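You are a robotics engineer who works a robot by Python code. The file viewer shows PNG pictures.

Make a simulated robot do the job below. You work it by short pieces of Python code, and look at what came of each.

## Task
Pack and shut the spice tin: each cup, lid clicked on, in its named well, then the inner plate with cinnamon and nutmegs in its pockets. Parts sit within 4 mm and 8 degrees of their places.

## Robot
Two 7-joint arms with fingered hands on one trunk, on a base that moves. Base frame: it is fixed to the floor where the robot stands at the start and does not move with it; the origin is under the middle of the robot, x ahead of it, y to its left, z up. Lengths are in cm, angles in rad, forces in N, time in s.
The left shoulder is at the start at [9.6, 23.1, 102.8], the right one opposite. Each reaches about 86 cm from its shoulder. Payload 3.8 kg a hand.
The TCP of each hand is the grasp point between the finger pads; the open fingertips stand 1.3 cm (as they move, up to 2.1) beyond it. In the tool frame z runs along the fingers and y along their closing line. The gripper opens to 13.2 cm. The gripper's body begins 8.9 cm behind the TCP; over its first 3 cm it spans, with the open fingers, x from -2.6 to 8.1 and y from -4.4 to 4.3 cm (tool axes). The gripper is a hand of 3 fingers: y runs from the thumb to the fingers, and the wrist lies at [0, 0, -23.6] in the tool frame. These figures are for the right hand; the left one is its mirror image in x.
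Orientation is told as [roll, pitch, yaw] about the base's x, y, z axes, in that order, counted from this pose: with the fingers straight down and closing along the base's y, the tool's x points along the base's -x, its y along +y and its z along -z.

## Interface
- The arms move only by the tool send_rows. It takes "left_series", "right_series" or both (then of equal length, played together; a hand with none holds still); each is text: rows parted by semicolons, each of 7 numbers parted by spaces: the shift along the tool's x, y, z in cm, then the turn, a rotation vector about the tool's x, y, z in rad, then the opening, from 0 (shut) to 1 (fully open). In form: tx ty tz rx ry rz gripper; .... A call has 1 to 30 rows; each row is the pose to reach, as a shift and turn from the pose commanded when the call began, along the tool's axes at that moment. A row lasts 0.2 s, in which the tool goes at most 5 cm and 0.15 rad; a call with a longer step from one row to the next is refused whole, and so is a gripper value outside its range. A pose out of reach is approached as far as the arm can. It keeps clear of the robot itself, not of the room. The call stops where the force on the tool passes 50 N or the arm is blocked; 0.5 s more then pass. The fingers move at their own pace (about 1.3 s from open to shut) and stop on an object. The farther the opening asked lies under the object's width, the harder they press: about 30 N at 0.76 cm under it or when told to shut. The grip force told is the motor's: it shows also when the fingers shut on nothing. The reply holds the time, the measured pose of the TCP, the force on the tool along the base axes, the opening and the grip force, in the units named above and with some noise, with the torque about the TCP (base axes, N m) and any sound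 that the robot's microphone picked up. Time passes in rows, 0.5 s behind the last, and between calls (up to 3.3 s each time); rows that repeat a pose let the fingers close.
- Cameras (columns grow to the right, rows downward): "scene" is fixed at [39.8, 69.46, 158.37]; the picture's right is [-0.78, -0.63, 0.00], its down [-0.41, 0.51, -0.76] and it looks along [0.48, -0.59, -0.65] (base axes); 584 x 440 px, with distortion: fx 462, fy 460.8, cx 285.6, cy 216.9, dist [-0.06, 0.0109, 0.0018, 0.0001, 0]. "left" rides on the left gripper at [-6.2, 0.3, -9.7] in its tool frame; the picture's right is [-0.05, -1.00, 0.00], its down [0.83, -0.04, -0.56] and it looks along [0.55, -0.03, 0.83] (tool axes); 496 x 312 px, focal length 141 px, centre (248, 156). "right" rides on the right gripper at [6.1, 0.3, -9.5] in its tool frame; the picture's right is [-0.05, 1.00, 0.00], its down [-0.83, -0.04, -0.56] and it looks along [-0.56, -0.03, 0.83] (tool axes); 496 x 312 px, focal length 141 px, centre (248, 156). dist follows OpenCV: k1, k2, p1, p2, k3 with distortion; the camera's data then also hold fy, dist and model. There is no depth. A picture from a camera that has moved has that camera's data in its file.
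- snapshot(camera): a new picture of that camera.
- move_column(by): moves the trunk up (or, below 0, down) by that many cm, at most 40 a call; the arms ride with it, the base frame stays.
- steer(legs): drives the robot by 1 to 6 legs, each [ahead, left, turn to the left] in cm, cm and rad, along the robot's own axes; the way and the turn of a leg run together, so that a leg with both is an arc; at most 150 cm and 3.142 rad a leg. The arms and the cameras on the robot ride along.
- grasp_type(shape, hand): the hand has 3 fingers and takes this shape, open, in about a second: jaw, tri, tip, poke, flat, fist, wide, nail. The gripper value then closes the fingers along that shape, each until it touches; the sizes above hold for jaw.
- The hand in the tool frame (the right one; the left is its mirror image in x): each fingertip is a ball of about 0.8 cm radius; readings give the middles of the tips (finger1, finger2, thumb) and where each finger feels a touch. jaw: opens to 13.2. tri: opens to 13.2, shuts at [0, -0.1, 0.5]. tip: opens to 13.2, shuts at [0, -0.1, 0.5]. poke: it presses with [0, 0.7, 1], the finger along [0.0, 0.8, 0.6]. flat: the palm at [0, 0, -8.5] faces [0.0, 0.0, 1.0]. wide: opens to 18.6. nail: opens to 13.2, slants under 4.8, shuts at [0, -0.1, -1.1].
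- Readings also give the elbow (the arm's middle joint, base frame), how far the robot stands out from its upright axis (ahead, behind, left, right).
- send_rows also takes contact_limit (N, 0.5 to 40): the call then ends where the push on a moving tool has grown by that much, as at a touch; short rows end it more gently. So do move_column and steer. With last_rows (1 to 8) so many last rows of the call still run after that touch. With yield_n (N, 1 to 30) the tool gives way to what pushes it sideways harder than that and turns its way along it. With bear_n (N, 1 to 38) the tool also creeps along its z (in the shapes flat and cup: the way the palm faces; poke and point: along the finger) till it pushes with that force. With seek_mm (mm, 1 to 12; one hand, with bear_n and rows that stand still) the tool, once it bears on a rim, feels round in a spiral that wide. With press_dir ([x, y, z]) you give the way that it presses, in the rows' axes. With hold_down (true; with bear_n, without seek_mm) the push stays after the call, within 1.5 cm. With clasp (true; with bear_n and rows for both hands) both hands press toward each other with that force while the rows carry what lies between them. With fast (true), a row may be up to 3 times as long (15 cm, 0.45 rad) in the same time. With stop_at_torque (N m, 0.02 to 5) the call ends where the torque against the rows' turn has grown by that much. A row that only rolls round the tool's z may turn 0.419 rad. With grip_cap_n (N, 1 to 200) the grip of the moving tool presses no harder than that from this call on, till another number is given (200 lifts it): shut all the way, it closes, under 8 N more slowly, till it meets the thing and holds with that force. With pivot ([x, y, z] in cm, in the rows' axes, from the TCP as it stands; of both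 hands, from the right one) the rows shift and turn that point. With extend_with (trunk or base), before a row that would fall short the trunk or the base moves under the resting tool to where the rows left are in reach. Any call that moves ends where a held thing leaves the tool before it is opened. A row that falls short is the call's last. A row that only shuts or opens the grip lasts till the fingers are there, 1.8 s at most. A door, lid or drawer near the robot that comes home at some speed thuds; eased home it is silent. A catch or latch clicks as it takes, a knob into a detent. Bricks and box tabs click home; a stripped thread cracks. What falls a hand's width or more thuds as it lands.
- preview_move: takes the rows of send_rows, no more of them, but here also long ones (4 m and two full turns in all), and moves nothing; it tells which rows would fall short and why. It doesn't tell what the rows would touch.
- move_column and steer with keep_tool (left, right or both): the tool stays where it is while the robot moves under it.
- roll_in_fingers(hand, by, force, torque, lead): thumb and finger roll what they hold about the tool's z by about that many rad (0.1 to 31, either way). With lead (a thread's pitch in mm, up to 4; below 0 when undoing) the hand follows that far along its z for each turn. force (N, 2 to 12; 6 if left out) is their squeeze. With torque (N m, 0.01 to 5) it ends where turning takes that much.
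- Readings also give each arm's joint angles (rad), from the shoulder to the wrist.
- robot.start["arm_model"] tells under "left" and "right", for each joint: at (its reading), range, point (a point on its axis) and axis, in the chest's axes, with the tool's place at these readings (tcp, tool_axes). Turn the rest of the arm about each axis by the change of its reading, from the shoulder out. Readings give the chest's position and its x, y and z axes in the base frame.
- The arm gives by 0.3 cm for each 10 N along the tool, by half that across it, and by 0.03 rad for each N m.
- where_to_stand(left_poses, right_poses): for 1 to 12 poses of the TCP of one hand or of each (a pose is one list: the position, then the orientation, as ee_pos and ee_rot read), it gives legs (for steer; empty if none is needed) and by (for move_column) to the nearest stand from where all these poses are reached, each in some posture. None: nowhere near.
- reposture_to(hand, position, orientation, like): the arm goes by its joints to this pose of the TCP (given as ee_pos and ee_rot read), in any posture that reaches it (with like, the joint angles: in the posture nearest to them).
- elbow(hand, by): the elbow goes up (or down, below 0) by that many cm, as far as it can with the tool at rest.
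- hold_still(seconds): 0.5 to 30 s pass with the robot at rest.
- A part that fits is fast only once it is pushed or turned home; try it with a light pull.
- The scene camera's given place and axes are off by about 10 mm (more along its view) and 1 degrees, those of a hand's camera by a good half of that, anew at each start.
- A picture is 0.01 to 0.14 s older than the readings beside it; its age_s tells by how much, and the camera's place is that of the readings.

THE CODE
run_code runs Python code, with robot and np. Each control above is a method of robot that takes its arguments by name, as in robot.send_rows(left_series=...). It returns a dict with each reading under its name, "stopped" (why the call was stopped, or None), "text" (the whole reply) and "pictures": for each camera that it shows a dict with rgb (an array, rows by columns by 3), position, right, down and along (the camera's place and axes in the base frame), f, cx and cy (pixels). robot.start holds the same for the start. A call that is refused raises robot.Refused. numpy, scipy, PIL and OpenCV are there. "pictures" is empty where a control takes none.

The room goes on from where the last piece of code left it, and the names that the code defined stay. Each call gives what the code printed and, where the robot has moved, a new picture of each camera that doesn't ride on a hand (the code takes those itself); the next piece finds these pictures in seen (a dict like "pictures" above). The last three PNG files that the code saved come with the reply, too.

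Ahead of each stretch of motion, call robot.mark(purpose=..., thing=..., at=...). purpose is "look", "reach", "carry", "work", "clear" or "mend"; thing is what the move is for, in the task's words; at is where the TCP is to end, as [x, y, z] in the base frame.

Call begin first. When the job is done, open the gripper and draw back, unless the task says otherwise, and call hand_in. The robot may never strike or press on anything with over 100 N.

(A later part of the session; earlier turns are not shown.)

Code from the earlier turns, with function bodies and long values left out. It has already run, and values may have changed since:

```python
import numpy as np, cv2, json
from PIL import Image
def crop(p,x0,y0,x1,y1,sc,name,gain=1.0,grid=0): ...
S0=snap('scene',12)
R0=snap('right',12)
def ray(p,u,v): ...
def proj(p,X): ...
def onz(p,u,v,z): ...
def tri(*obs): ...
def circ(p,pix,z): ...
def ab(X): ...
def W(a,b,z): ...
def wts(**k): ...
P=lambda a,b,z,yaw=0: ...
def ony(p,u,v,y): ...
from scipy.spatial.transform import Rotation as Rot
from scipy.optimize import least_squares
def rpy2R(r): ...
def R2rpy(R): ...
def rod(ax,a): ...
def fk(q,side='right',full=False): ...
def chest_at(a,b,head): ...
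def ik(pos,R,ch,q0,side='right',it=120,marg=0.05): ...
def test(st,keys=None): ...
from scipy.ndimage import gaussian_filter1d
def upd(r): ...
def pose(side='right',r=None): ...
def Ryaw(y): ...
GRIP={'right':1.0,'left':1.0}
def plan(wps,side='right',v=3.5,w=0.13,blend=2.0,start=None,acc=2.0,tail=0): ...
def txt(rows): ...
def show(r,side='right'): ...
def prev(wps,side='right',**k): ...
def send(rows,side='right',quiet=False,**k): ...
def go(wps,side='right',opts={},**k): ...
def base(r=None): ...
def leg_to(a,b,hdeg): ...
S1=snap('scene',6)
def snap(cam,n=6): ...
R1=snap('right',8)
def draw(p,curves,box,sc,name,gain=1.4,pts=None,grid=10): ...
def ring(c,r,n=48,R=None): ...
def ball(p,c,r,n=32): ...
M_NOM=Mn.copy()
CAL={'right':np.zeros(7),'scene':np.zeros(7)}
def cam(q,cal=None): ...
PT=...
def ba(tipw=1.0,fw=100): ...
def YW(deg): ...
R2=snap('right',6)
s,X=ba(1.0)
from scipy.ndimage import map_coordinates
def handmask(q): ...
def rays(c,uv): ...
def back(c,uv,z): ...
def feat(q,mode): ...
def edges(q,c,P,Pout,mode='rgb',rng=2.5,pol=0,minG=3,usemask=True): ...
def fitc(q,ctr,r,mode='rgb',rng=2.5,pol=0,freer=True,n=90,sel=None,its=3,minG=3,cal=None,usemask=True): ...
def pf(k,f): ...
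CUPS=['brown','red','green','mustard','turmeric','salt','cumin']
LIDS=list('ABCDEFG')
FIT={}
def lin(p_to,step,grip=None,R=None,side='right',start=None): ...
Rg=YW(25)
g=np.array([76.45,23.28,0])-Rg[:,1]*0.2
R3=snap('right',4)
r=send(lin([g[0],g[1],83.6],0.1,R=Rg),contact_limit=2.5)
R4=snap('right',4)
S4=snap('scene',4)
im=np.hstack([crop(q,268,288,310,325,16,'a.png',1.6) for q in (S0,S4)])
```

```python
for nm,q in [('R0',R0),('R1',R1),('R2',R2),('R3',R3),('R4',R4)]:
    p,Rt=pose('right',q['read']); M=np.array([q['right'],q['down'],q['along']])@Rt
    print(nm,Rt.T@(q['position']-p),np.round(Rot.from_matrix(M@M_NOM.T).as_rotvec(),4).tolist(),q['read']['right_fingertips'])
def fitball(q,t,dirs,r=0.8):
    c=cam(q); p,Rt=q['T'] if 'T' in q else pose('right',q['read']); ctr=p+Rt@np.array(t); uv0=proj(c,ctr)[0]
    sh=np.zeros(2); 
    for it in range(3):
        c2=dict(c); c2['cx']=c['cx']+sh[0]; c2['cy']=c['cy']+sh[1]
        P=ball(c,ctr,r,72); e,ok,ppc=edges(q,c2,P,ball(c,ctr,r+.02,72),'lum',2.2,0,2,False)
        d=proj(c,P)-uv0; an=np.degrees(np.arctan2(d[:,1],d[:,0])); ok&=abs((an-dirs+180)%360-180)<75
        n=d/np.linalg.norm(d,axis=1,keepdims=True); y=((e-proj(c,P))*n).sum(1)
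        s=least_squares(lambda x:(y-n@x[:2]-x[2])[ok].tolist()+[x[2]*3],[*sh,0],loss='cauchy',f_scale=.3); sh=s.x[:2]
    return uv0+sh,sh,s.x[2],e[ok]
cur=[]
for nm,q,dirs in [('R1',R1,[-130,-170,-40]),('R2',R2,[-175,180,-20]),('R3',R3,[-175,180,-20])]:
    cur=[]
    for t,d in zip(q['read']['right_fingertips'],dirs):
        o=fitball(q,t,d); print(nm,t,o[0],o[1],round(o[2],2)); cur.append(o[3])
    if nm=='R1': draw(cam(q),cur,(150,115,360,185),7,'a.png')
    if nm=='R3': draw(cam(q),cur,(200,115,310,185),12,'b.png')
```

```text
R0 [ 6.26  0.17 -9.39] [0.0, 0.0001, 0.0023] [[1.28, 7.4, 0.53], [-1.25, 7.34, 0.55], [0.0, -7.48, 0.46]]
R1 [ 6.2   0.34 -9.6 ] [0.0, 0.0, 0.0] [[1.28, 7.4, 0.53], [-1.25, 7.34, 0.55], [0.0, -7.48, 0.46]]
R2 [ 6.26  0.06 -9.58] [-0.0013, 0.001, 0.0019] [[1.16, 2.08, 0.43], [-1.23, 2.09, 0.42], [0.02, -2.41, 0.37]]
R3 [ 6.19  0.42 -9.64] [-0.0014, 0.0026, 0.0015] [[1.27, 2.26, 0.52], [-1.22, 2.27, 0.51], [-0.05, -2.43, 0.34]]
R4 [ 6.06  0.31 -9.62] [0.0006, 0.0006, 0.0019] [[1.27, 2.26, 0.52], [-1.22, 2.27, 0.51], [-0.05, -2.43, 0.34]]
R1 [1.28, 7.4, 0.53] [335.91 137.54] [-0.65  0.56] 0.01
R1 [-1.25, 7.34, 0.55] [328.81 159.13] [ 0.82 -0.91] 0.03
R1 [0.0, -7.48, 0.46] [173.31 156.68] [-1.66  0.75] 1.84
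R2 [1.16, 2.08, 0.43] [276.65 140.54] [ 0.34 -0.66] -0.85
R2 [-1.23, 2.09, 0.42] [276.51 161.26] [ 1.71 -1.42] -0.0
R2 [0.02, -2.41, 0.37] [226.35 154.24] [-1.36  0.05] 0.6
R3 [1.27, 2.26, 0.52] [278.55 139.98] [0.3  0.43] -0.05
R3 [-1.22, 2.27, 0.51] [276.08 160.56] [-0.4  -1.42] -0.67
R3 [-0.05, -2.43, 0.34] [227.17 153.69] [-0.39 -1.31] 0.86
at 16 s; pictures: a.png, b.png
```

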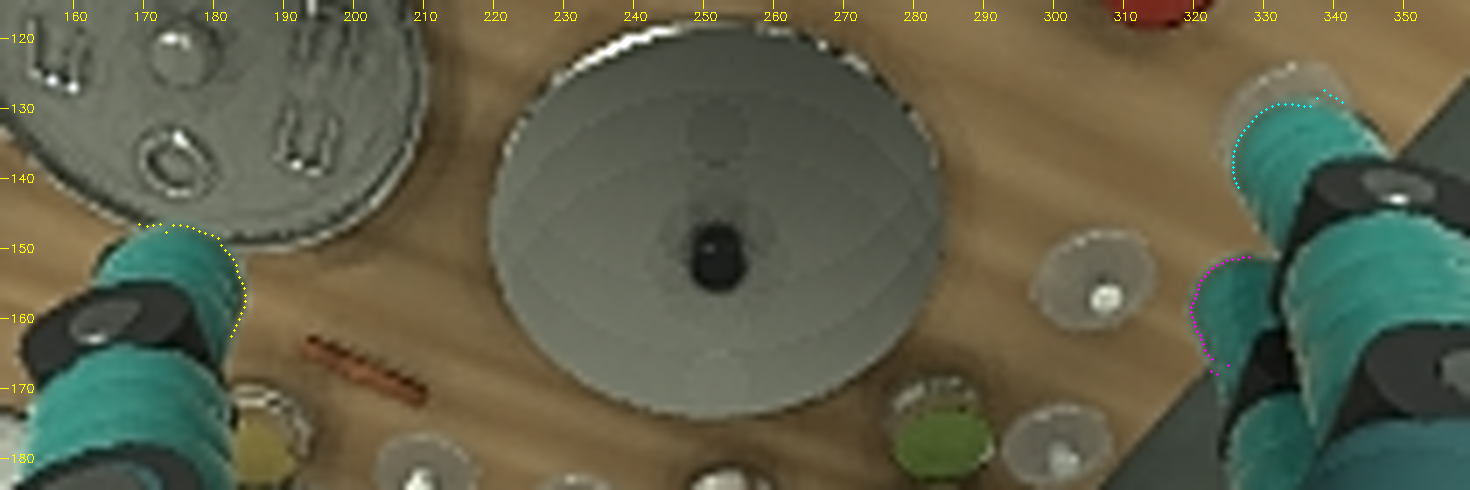

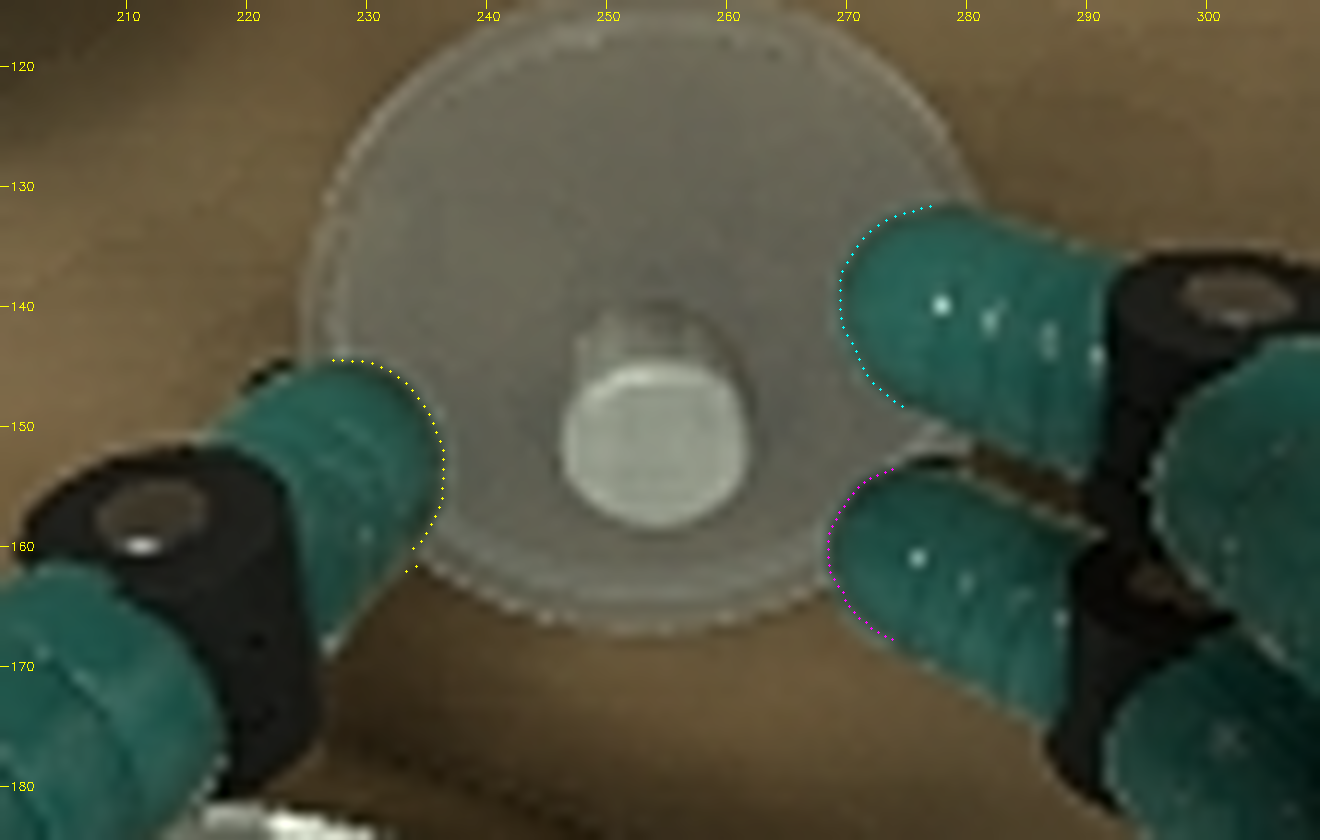

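```python
C_GIV=np.array([6.14,0.28,-9.54]); M_GIV=Rot.from_rotvec([-0.0004,0.0009,0.0015]).as_matrix()@M_NOM
def setT(q):
    p,Rt=pose('right',q['read']); R2_=(np.array([q['right'],q['down'],q['along']]).T@M_GIV)
    Rm=Rot.from_matrix(np.array([Rt,R2_])).mean().as_matrix()
    q['T0']=((p+q['position']-Rm@C_GIV)/2,Rm); q['T']=q['T0']; return q
for q in (R0,R1,R2,R3,R4): setT(q)
def look(n=4): return setT(snap('right',n))
OBS=[]  # (view, object, height group, uv, sigma)
OBJ={k:X[k][:2].copy() for k in X}
HG={'board':83.0,'cup':86.5,'knob':85.1,'lid':83.4,'nut':84.0,'pknob':84.7,'bknob':86.0}
grp=lambda k:'cup' if k in CUPS else 'knob' if k in LIDS else 'nut' if k[:3]=='nut' else 'board' if k in('NR','NL','FR') else k
for k in PT:
    for q,u,v in PT[k]:
        if k not in CUPS and k!='G': OBS.append((q,k,grp(k),np.array([u,v]),0.7 if k in('pknob','bknob','D','nut1','nut2') or q is R2 else 0.45))
for (nm,k),f in FIT.items():
    q=globals()[nm]
    if k in CUPS: OBS.append((q,k,'cup',f['uv'],0.3 if k in('brown','red','mustard') else 0.5))
    elif f['n']>78: OBS.append((q,k,'lid',f['uv'],0.4))
for q in (S0,R1,R2,R3,R4):
    f=fitc(q,[76.45,23.2,85.1],.75,'lum',2.5,pol=-1); OBS.append((q,'G','knob',f['uv'],0.25))
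for q in (R3,R4):
    for k,r_ in [('brown',2.65),('red',2.68),('cumin',2.68)]:
        f=fitc(q,[*OBJ[k],86.5],r_,'rgb',2.5); pf(k,f)
        if f and f['n']>55 and k!='red': OBS.append((q,k,'cup',f['uv'],0.6))
TIPOBS=[(R1,[1.25,7.4,.51],(335.9,137.5)),(R1,[-1.22,7.37,.52],(328.8,159.1)),(R1,[0,-7.48,.43],(173.8,156.4)),
(R2,[1.2,2.09,.44],(277.3,140.5)),(R2,[-1.22,2.09,.44],(276.5,161.3)),(R2,[0,-2.41,.37],(226.2,154.2)),
(R3,[1.23,2.25,.48],(278.55,140)),(R3,[-1.22,2.25,.48],(276.7,160.6)),(R3,[0,-2.43,.36],(227.1,153.8)),
(S1,[0,-7.48,.46],(339.5,142)),(S1,[1.25,7.38,.52],(312,191)),(S1,[-1.25,7.36,.52],(297.8,187.3))]
from scipy.sparse import lil_matrix
HPRI=[]
def ba2(tipw=1.0,apply=True,verbose=True):
    views=[]
    for o in OBS:
        if not any(o[0] is v for v in views): views.append(o[0])
    rv=[v for v in views if v['cam']=='right']; keys=sorted({o[1] for o in OBS}); hs=sorted({o[2] for o in OBS})
    n1=14+6*len(rv); n2=n1+2*len(keys)
    byv=[[o for o in OBS if o[0] is v] for v in views]
    idx=[(np.array([keys.index(o[1]) for o in L]),np.array([hs.index(o[2]) for o in L]),np.array([o[3] for o in L]),np.array([o[4] for o in L])) for L in byv]
    def unpack(x):
        Ts={}
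        for i,v in enumerate(rv):
            d=x[14+6*i:20+6*i]; Ts[id(v)]=(v['T0'][0]+d[:3],Rot.from_rotvec(d[3:]).as_matrix()@v['T0'][1])
        return {'right':x[:7],'scene':x[7:14]},Ts,x[n1:n2].reshape(-1,2),x[n2:]
    def res(x):
        cal,Ts,XY,Z=unpack(x); out=[]
        for v,(ik_,ih,uv,sg) in zip(views,idx):
            vv={k:v[k] for k in v if k in('cam','cx','cy','f','fy','dist')}
            if v['cam']=='right': vv['T']=Ts[id(v)]
            e=((proj(cam(vv,cal),np.c_[XY[ik_],Z[ih]])-uv)/sg[:,None]).ravel(); out.append(np.sign(e)*np.sqrt(2*4*(np.sqrt(1+e*e/4)-1)))
        for q,t,uv in TIPOBS:
            p,Rt=q['T0'] if q['cam']=='right' else q.get('Th',R1['T0']); vv={k:q[k] for k in q if k in('cam','cx','cy','f','fy','dist')}; vv['T']=(p,Rt)
            out.append((proj(cam(vv,cal),p+Rt@t)[0]-uv)*tipw*(1.2 if q['cam']=='right' else 0.8))
        out+=[x[:7]*[1.,1.,1.,100,100,100,200],x[7:14]*[.8,.8,.8,60,60,60,200],(x[14:n1].reshape(-1,6)*[17,17,17,1200,1200,1200]).ravel()]
        for h,val,sg in HPRI: out.append([(Z[hs.index(h)]-val)/sg])
        return np.concatenate(out)
    x0=np.r_[CAL['right'],CAL['scene'],np.zeros(6*len(rv)),np.array([OBJ[k] for k in keys]).ravel(),[HG[h] for h in hs]]
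    s=least_squares(res,x0,x_scale='jac',max_nfev=15); cal,Ts,XY,Z=unpack(s.x)
    sd=np.sqrt(np.diag(np.linalg.pinv(s.jac.T@s.jac))); no=2*len(OBS)
    if verbose:
        print('R',np.round(cal['right'],4).tolist(),'sd',np.round(sd[:7],3).tolist(),'\nS',np.round(cal['scene'],4).tolist(),'\nchi obs %.2f'%np.sqrt(np.mean(s.fun[:no]**2)),'tips %.2f'%np.sqrt(np.mean(s.fun[no:no+2*len(TIPOBS)]**2)),{h:round(float(z),2) for h,z in zip(hs,Z)})
    if apply:
        CAL['right']=cal['right'].copy();CAL['scene']=cal['scene'].copy()
        for v in rv: v['T']=Ts[id(v)]
        for k,xy in zip(keys,XY): OBJ[k]=xy.copy()
        for h,z in zip(hs,Z): HG[h]=float(z)
    return s
s=ba2(0.01,False); s=ba2()
for k in OBJ: print(k,OBJ[k],ab(OBJ[k]),end=' | ')
print(); print([ (v['T'][0]-v['T0'][0]) for v in (R0,R1,R2,R3,R4)], R4['T'][0])
```

```text
brown     c=[71.48 15.20 86.50] r=2.615 rms=0.28 n=87
red       c=[75.92 33.94 86.50] r=2.744 rms=0.38 n=58
cumin     c=[108.57 -2.85 86.50] r=2.657 rms=0.34 n=81
brown     c=[71.67 15.29 86.50] r=2.600 rms=0.40 n=77
red       c=[76.09 33.97 86.50] r=2.723 rms=0.36 n=56
cumin     c=[108.86 -2.78 86.50] r=2.610 rms=0.30 n=86
R [1.1871, 0.4522, -0.8989, 0.0087, -0.0035, 0.0082, 0.0003] sd [0.7, 0.675, 0.787, 0.002, 0.003, 0.004, 0.003] 
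S [0.3342, -0.1484, -1.3074, 0.0042, 0.0007, -0.0034, 0.0013] 
chi obs 0.48 tips 0.07 {'bknob': 85.64, 'board': 82.49, 'cup': 86.22, 'knob': 84.64, 'lid': 83.08, 'nut': 83.76, 'pknob': 84.55}
R [1.1047, -0.4297, -1.1993, 0.0092, -0.0025, 0.0059, -0.0008] sd [0.054, 0.036, 0.068, 0.002, 0.002, 0.002, 0.003] 
S [0.5371, -0.8774, -0.778, 0.0047, 0.0001, -0.0057, 0.0017] 
chi obs 0.49 tips 0.86 {'bknob': 85.93, 'board': 82.77, 'cup': 86.52, 'knob': 84.93, 'lid': 83.36, 'nut': 84.0, 'pknob': 84.82}
NR [ 61.43 -12.45] [62.68  0.53] | NL [75.54 52.28] [63.09 66.78] | FR [110.36 -23.18] [112.77   0.15] | nut1 [69.31 -6.85] [69.22  7.64] | nut2 [70.6  -0.96] [69.27 13.66] | pknob [87.5  -5.23] [86.69 12.99] | bknob [93.19 19.46] [87.15 38.32] | A [106.54 -12.41] [106.8   9.9] | B [111.93   5.83] [108.31  28.86] | C [113.62  14.96] [108.07  38.14] | D [103.41  41.43] [92.6  61.92] | E [92.29 38.97] [82.23 57.22] | F [82.63 44.11] [71.71 60.25] | G [76.54 23.17] [70.09 38.5 ] | cumin [109.23  -3.24] [107.53  19.43] | brown [71.61 15.3 ] [66.89 29.78] | red [75.96 33.94] [67.29 48.92] | green [101.9   33.42] [92.78 53.78] | mustard [110.44  36.49] [100.5   58.55] | turmeric [117.41  33.66] [107.9   57.22] | salt [110.68  23.92] [103.33  46.3 ] | 
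[array([0.01, 0.02, 0.01]), array([ 0.01, -0.03,  0.03]), array([ 0.02,  0.  , -0.  ]), array([ 0.06,  0.03, -0.02]), array([-0.11, -0.04, -0.01])] [76.58 22.99 85.21]
at 16 s; pictures: none, as the robot has not moved
```

```python
def still(n,g=None,side='right'): return np.array([[0,0,0,0,0,0,GRIP[side] if g is None else g]]*n,float)
r=send(still(3),bear_n=2.5)
print({k:v for k,v in r.items() if k.startswith('right') and 'joint' not in k})
r=send(still(1,0.0),bear_n=2,grip_cap_n=18)
print({k:v for k,v in r.items() if k.startswith('right') and 'joint' not in k})
R5=look(); S5=snap('scene',4)
crop(R5,170,90,340,200,8,'a.png',1.4,10);crop(S5,250,250,350,340,10,'c.png',1.4,10);
```

```text
t=16.9 stop=None pos [76.65 23.02 85.17] ab [70.23 38.38] rot [0.004, -0.003, 0.226] F [-0.7, 0.2, 3.5] gap 2.95 gf 0.1
   | right joints allow a turn about the tool's z of: [3.316, -2.793]
{'right_ee_pos': [76.65, 23.02, 85.17], 'right_ee_rot': [0.004, -0.003, 0.226], 'right_ft_force': [-0.7, 0.2, 3.5], 'right_mean force': [-0.16, 0.1, 2.62], 'right_wrist_torque': [-0.01, 0.01, 0.01], 'right_finger_gap': 2.95, 'right_grip_force': 0.1, 'right_shape': 'jaw', 'right_fingertips': [[1.27, 2.26, 0.52], [-1.22, 2.27, 0.51], [-0.05, -2.43, 0.34]], 'right_touch': [[1.17, 2.21, 1.55], [-1.06, 2.18, 1.5], [0.14, -2.7, 1.53]], 'right_elbow': [75.8, -6.24, 114.27]}
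t=17.6 stop=None pos [76.62 23.04 85.19] ab [70.2  38.39] rot [0.0, -0.003, 0.226] F [0.4, -0.6, 2.8] gap 1.44 gf 0.0
   | right joints allow a turn about the tool's z of: [3.316, -2.793]
{'right_ee_pos': [76.62, 23.04, 85.19], 'right_ee_rot': [0.0, -0.003, 0.226], 'right_ft_force': [0.4, -0.6, 2.8], 'right_wrist_torque': [-0.07, -0.06, 0.0], 'right_finger_gap': 1.44, 'right_grip_force': 0.0, 'right_shape': 'jaw', 'right_fingertips': [[1.28, 1.64, 0.51], [-1.18, 1.51, 0.44], [-0.04, -1.8, 0.44]], 'right_touch': [None, None, [0.04, -2.05, 1.54]], 'right_elbow': [75.8, -6.24, 114.27]}
at 18 s; pictures: scene, a.png, c.png
```

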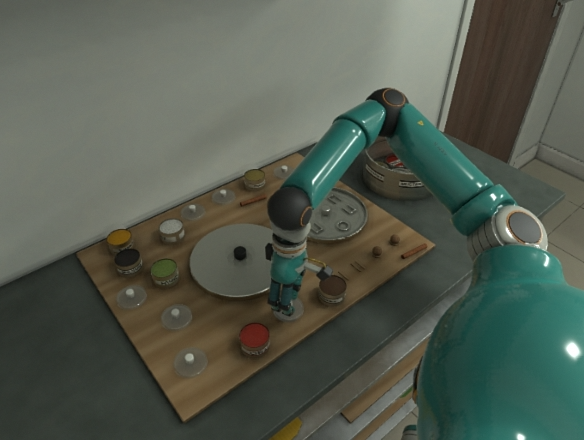

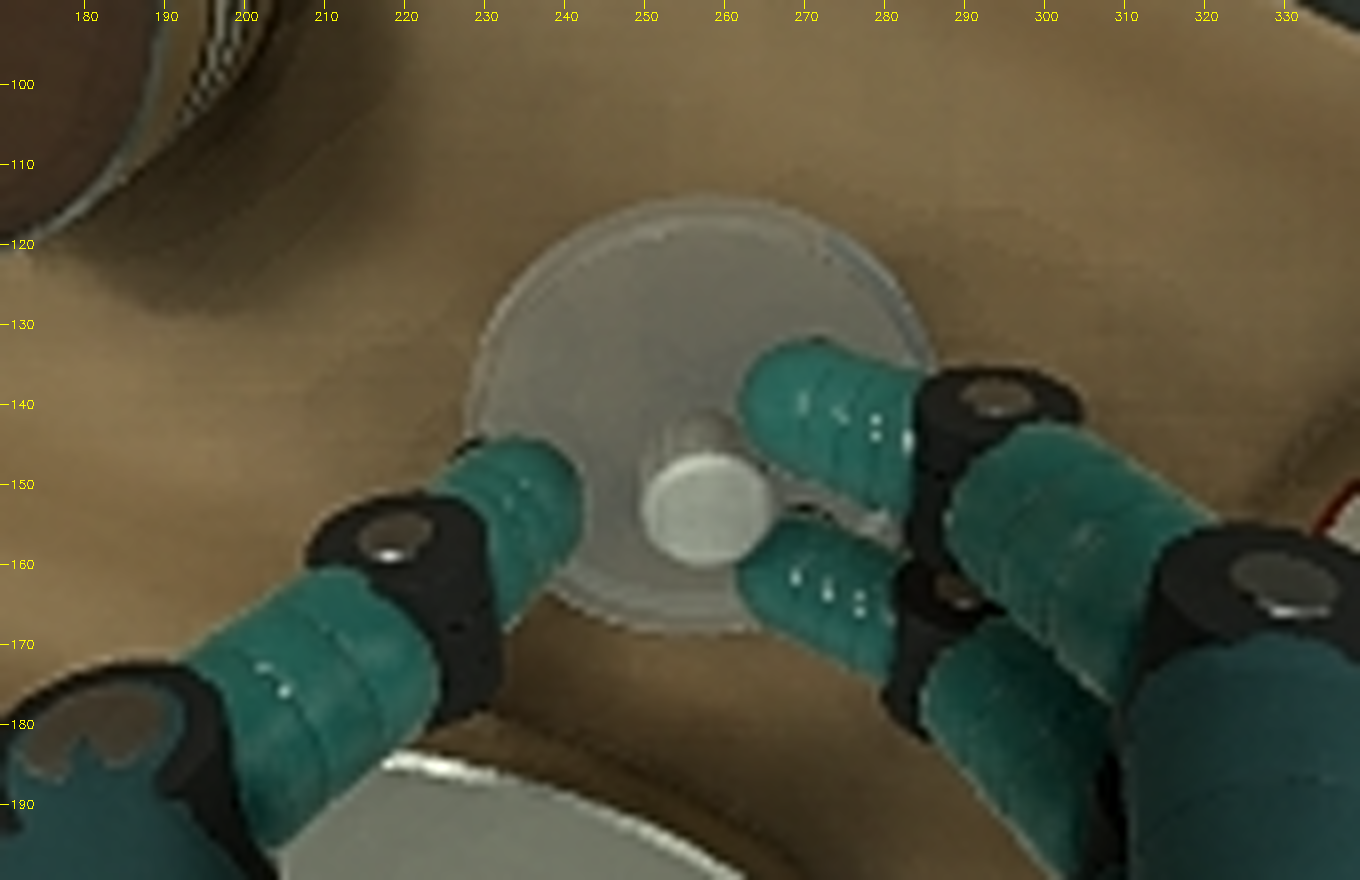

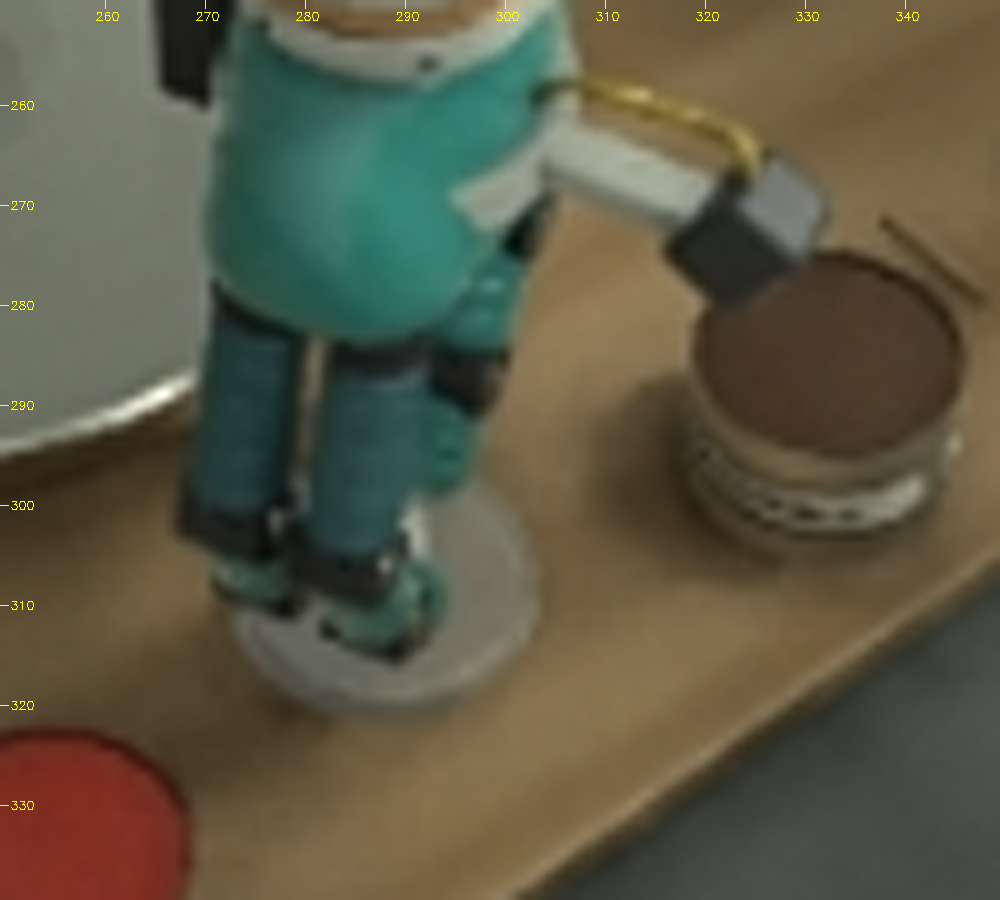

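```python
def info(r): print({k[6:]:v for k,v in r.items() if k in('right_fingertips','right_touch','right_mean force','right_wrist_torque')})
r=send(still(2,0.0)); info(r)
R5=look(); S5=snap('scene',4)
crop(R5,170,90,340,200,8,'a.png',1.4,10);crop(S5,250,250,350,340,10,'c.png',1.4,10);
```

```text
t=18.6 stop=None pos [76.59 23.19 85.22] ab [70.14 38.53] rot [0.002, -0.003, 0.226] F [0.4, 0.7, 2.3] gap 0.58 gf 18.4
   | right joints allow a turn about the tool's z of: [3.316, -2.793]
{'mean force': [-0.01, -0.29, 3.22], 'wrist_torque': [0.05, -0.02, 0.01], 'fingertips': [[1.18, 1.29, 0.47], [-1.12, 1.17, 0.55], [0.02, -0.93, 0.36]], 'touch': [[0.69, 1.03, 0.48], [-0.66, 0.92, 0.71], [-0.04, -0.33, 0.53]]}
at 19 s; pictures: scene, a.png, c.png
```

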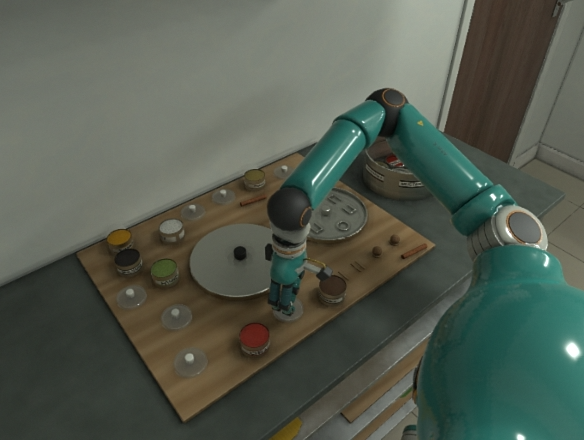

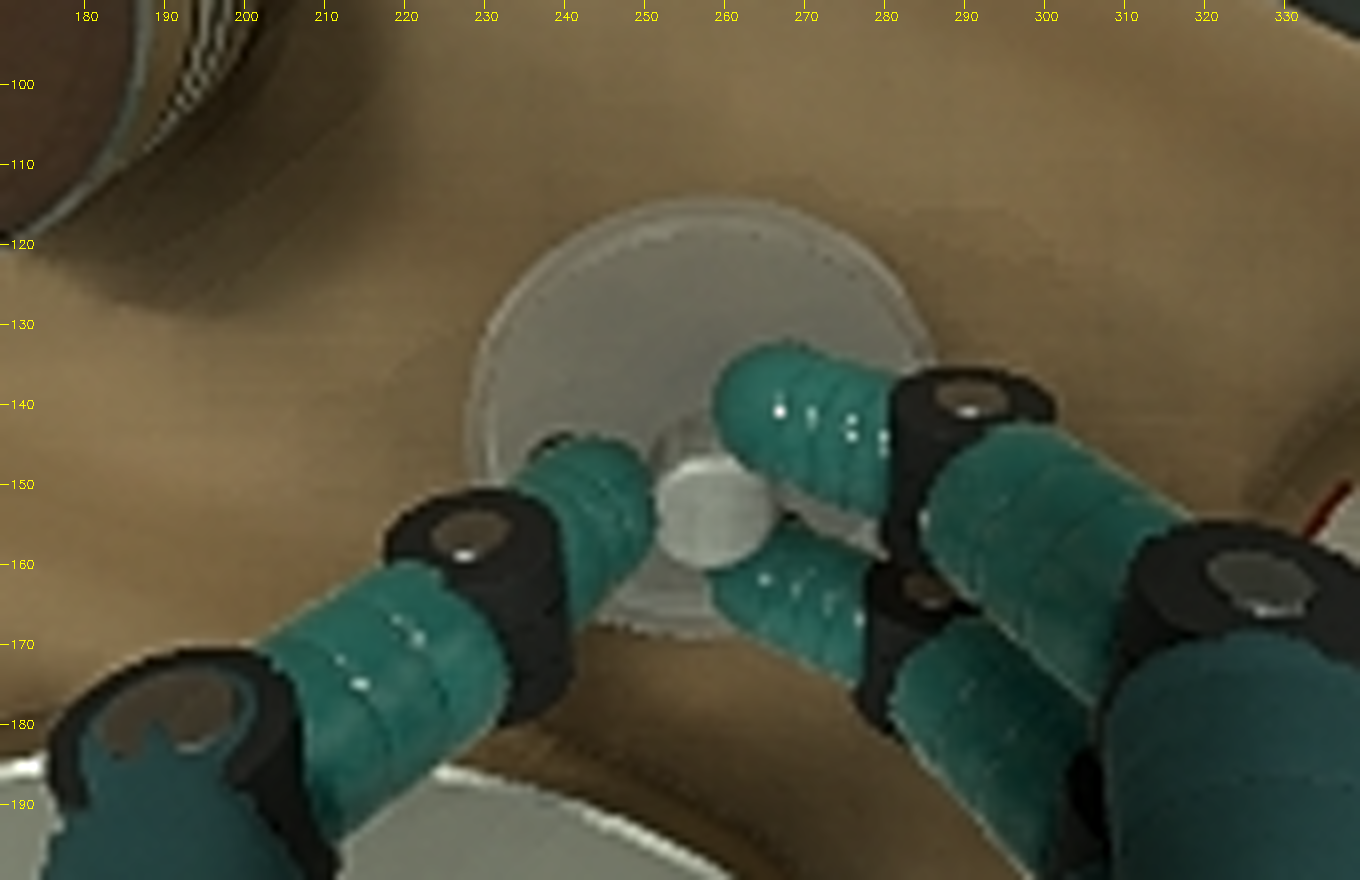

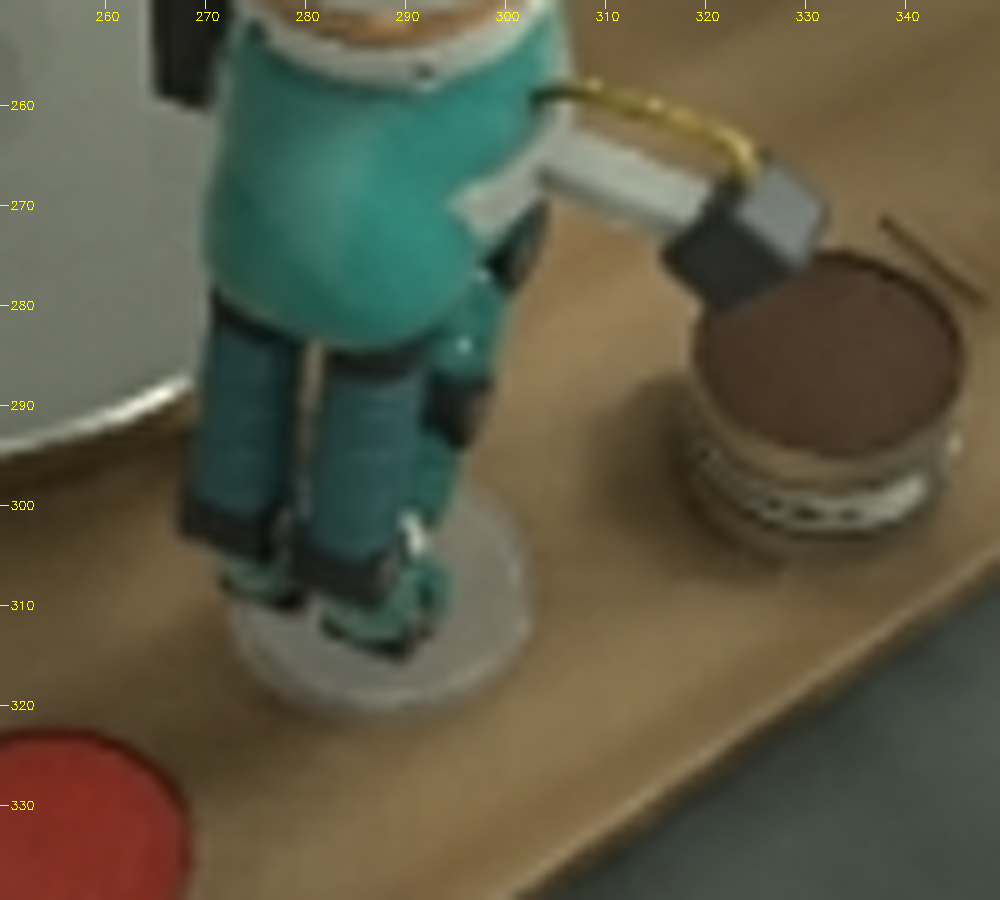

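```python
def intool(q,X_): p,Rt=q['T']; return Rt.T@(np.array(X_)-p)
p,Rt=R5['T']
f=fitc(R5,[*(p+Rt@[0,.5,0])[:2],83.4],3.08,'wood',2.5,pol=1,freer=False); pf('lid',f); print(intool(R5,f['c']))
f2=fitc(R5,[*(p+Rt@[0,.5,0])[:2],84.93],.76,'lum',2.5,pol=-1,freer=False,usemask=False); pf('knob',f2); print(intool(R5,f2['c']))
off=np.array([0,0.5,0])
tgt=np.r_[OBJ['brown'],89.9]-Rg@off
robot.mark(purpose='carry',thing='lid onto the brown cup',at=[tgt[0],tgt[1],88.2])
r=go([([p[0],p[1],89.6],Rg,0),([tgt[0],tgt[1],90.6],Rg,0),(tgt,Rg,0)],v=2.0); info(r)
R6=look(); S6=snap('scene',4)
crop(R6,200,85,320,185,12,'a.png',1.6,10);crop(S6,290,230,380,320,10,'c.png',1.4,10);
```

```text
lid       c=[76.35 23.59 83.40] r=3.080 rms=0.61 n=39
[0.09 0.49 1.77]
knob      c=[76.46 23.60 84.93] r=0.760 rms=0.48 n=72
[-0.02  0.47  0.24]
t=20.7 stop=None pos [71.77 14.45 89.97] ab [67.23 28.99] rot [-0.001, 0.004, 0.234] F [-0.5, 0.0, -0.3] gap 0.6 gf 17.7
   | right joints allow a turn about the tool's z of: [3.142, -2.967]
{'wrist_torque': [0.02, 0.0, -0.01], 'fingertips': [[1.2, 1.23, 0.38], [-1.27, 1.1, 0.56], [-0.04, -0.88, 0.32]], 'touch': [[0.71, 0.88, 0.51], [-0.62, 0.95, 0.48], [0.0, -0.28, 0.38]]}
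at 21 s; pictures: scene, a.png, c.png
```

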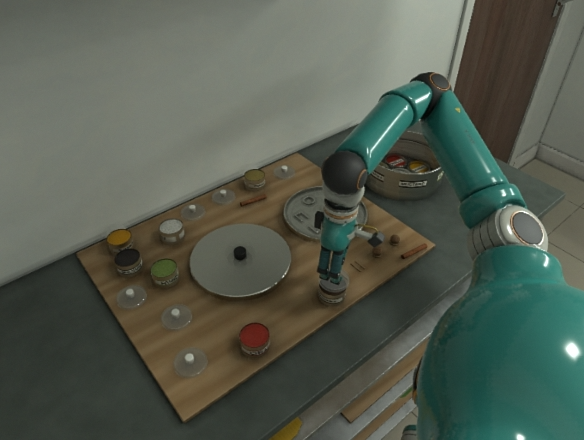

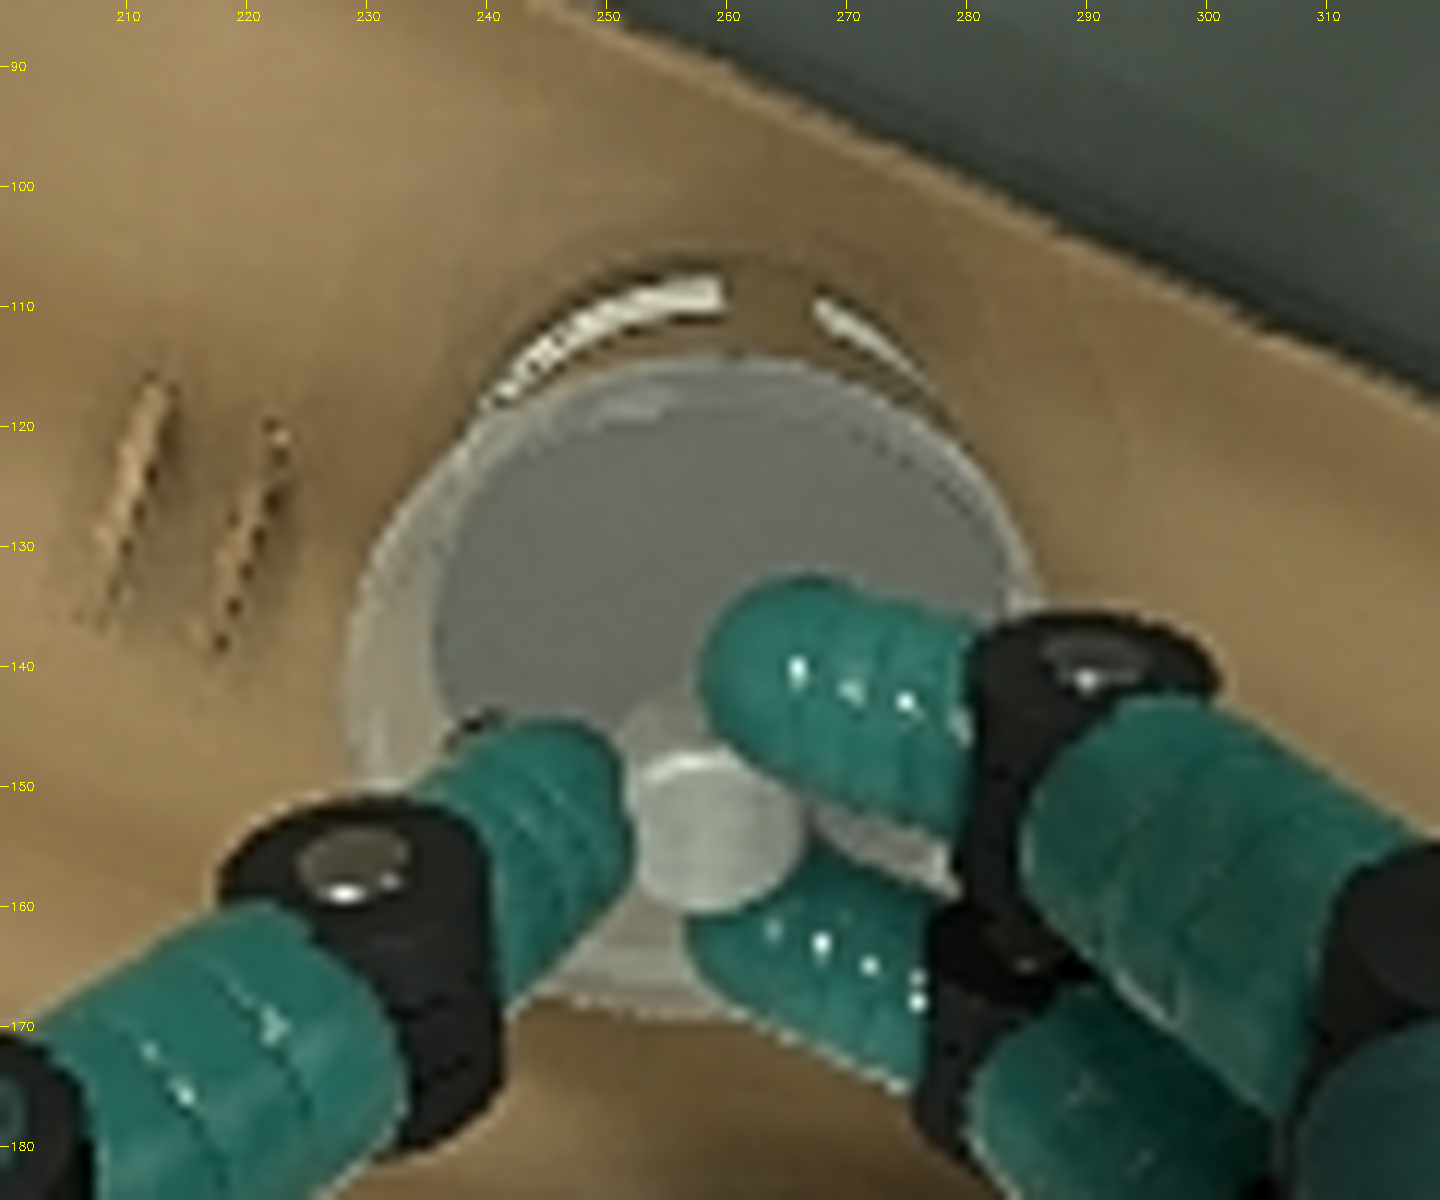

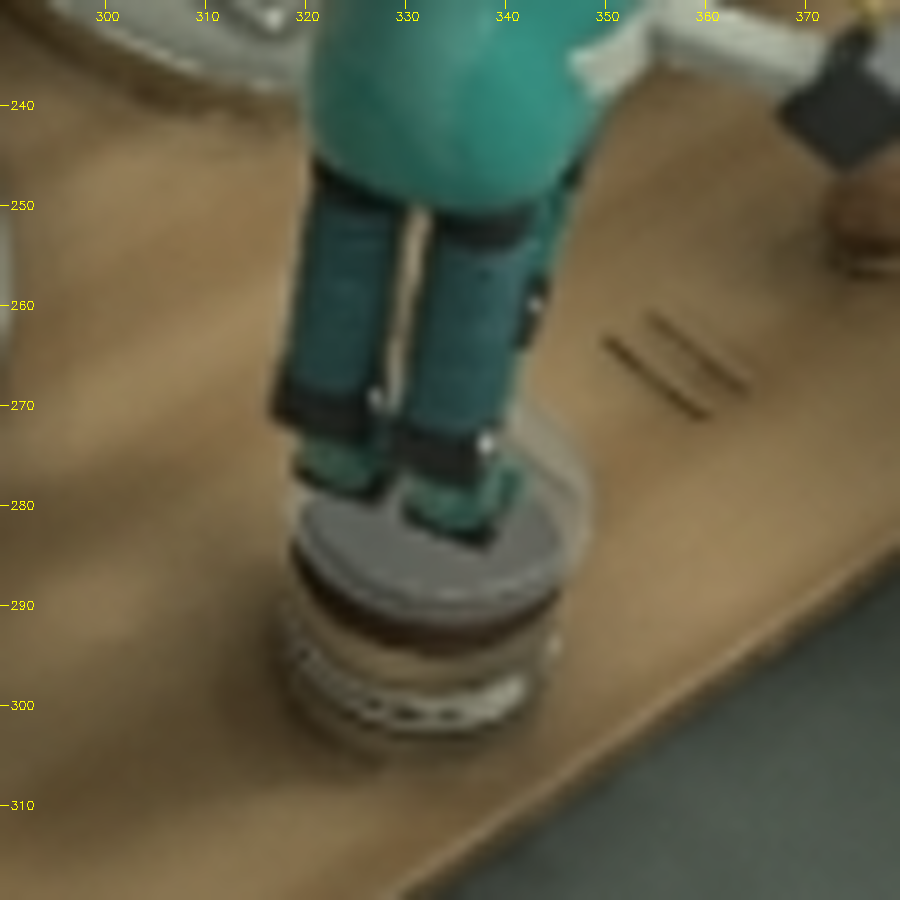

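```python
CM=np.zeros((312,496),np.uint8)
cv2.fillPoly(CM,[np.array([(254,153),(252,145),(247,142),(239,141),(234,144),(231,148),(222,149),(215,155),(213,159),(195,169),(178,172),(170,185),(160,260),(100,311),(420,311),(385,240),(340,160),(318,153),(303,142),(301,136),(293,133),(281,134),(272,130),(262,130),(256,136),(255,143)])],1)
cv2.fillPoly(CM,[np.array([(241,190),(242,170),(247,166),(255,164),(258,169),(274,178),(276,184),(300,215),(305,262),(215,262),(205,195)])],0)
CM=CM>0
def closed(q): q['mask']=CM; return q
closed(R6); closed(R5)
p,Rt=R6['T']
fc=fitc(R6,[*OBJ['brown'],86.5],2.66,'lum',2.0,pol=1,freer=True); pf('cup',fc)
fc2=fitc(R6,[*OBJ['brown'],86.5],2.66,'lum',2.0,pol=1,freer=False); pf('cup',fc2)
c0=p+Rt@[0,.5,1.55]
fl=fitc(R6,c0,3.02,'lum',2.0,pol=-1,freer=True); pf('lid',fl); print(intool(R6,fl['c']))
fw=fitc(R6,p+Rt@[0,.5,1.9],3.08,'wood',2.0,pol=1,freer=True); pf('lid w',fw); print(intool(R6,fw['c']))
fk_=fitc(R6,p+Rt@[0,.5,.24],.76,'lum',2.0,pol=-1,freer=False,usemask=False); pf('knob',fk_); print(intool(R6,fk_['c']))
draw(cam(R6),[fc['e'],fl['e'],ring(fc['c'],fc['r'],40),ring(p+Rt@[0,.5,1.55],3.03,60),ring(p+Rt@[0,.5,2.4],3.03,60)],(215,100,300,180),16,'a.png',1.6);
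p,Rt=R5['T']; draw(cam(R5),[ring(p+Rt@[0,.5,1.55],3.03,60),ring(p+Rt@[0,.5,2.4],3.03,60)],(215,100,300,180),16,'b.png',1.6);
```

```text
cup       c=[71.70 15.26 86.50] r=2.670 rms=0.43 n=34
cup       c=[71.68 15.25 86.50] r=2.660 rms=0.43 n=32
lid       c=[71.49 14.93 88.42] r=3.075 rms=0.62 n=30
[0.13 0.49 1.55]
lid w     c=[71.49 14.91 88.07] r=2.999 rms=0.25 n=42
[0.14 0.48 1.9 ]
knob      c=[71.69 14.93 89.73] r=0.760 rms=0.43 n=68
[-0.06  0.45  0.24]
at 21 s; pictures: a.png, b.png
```

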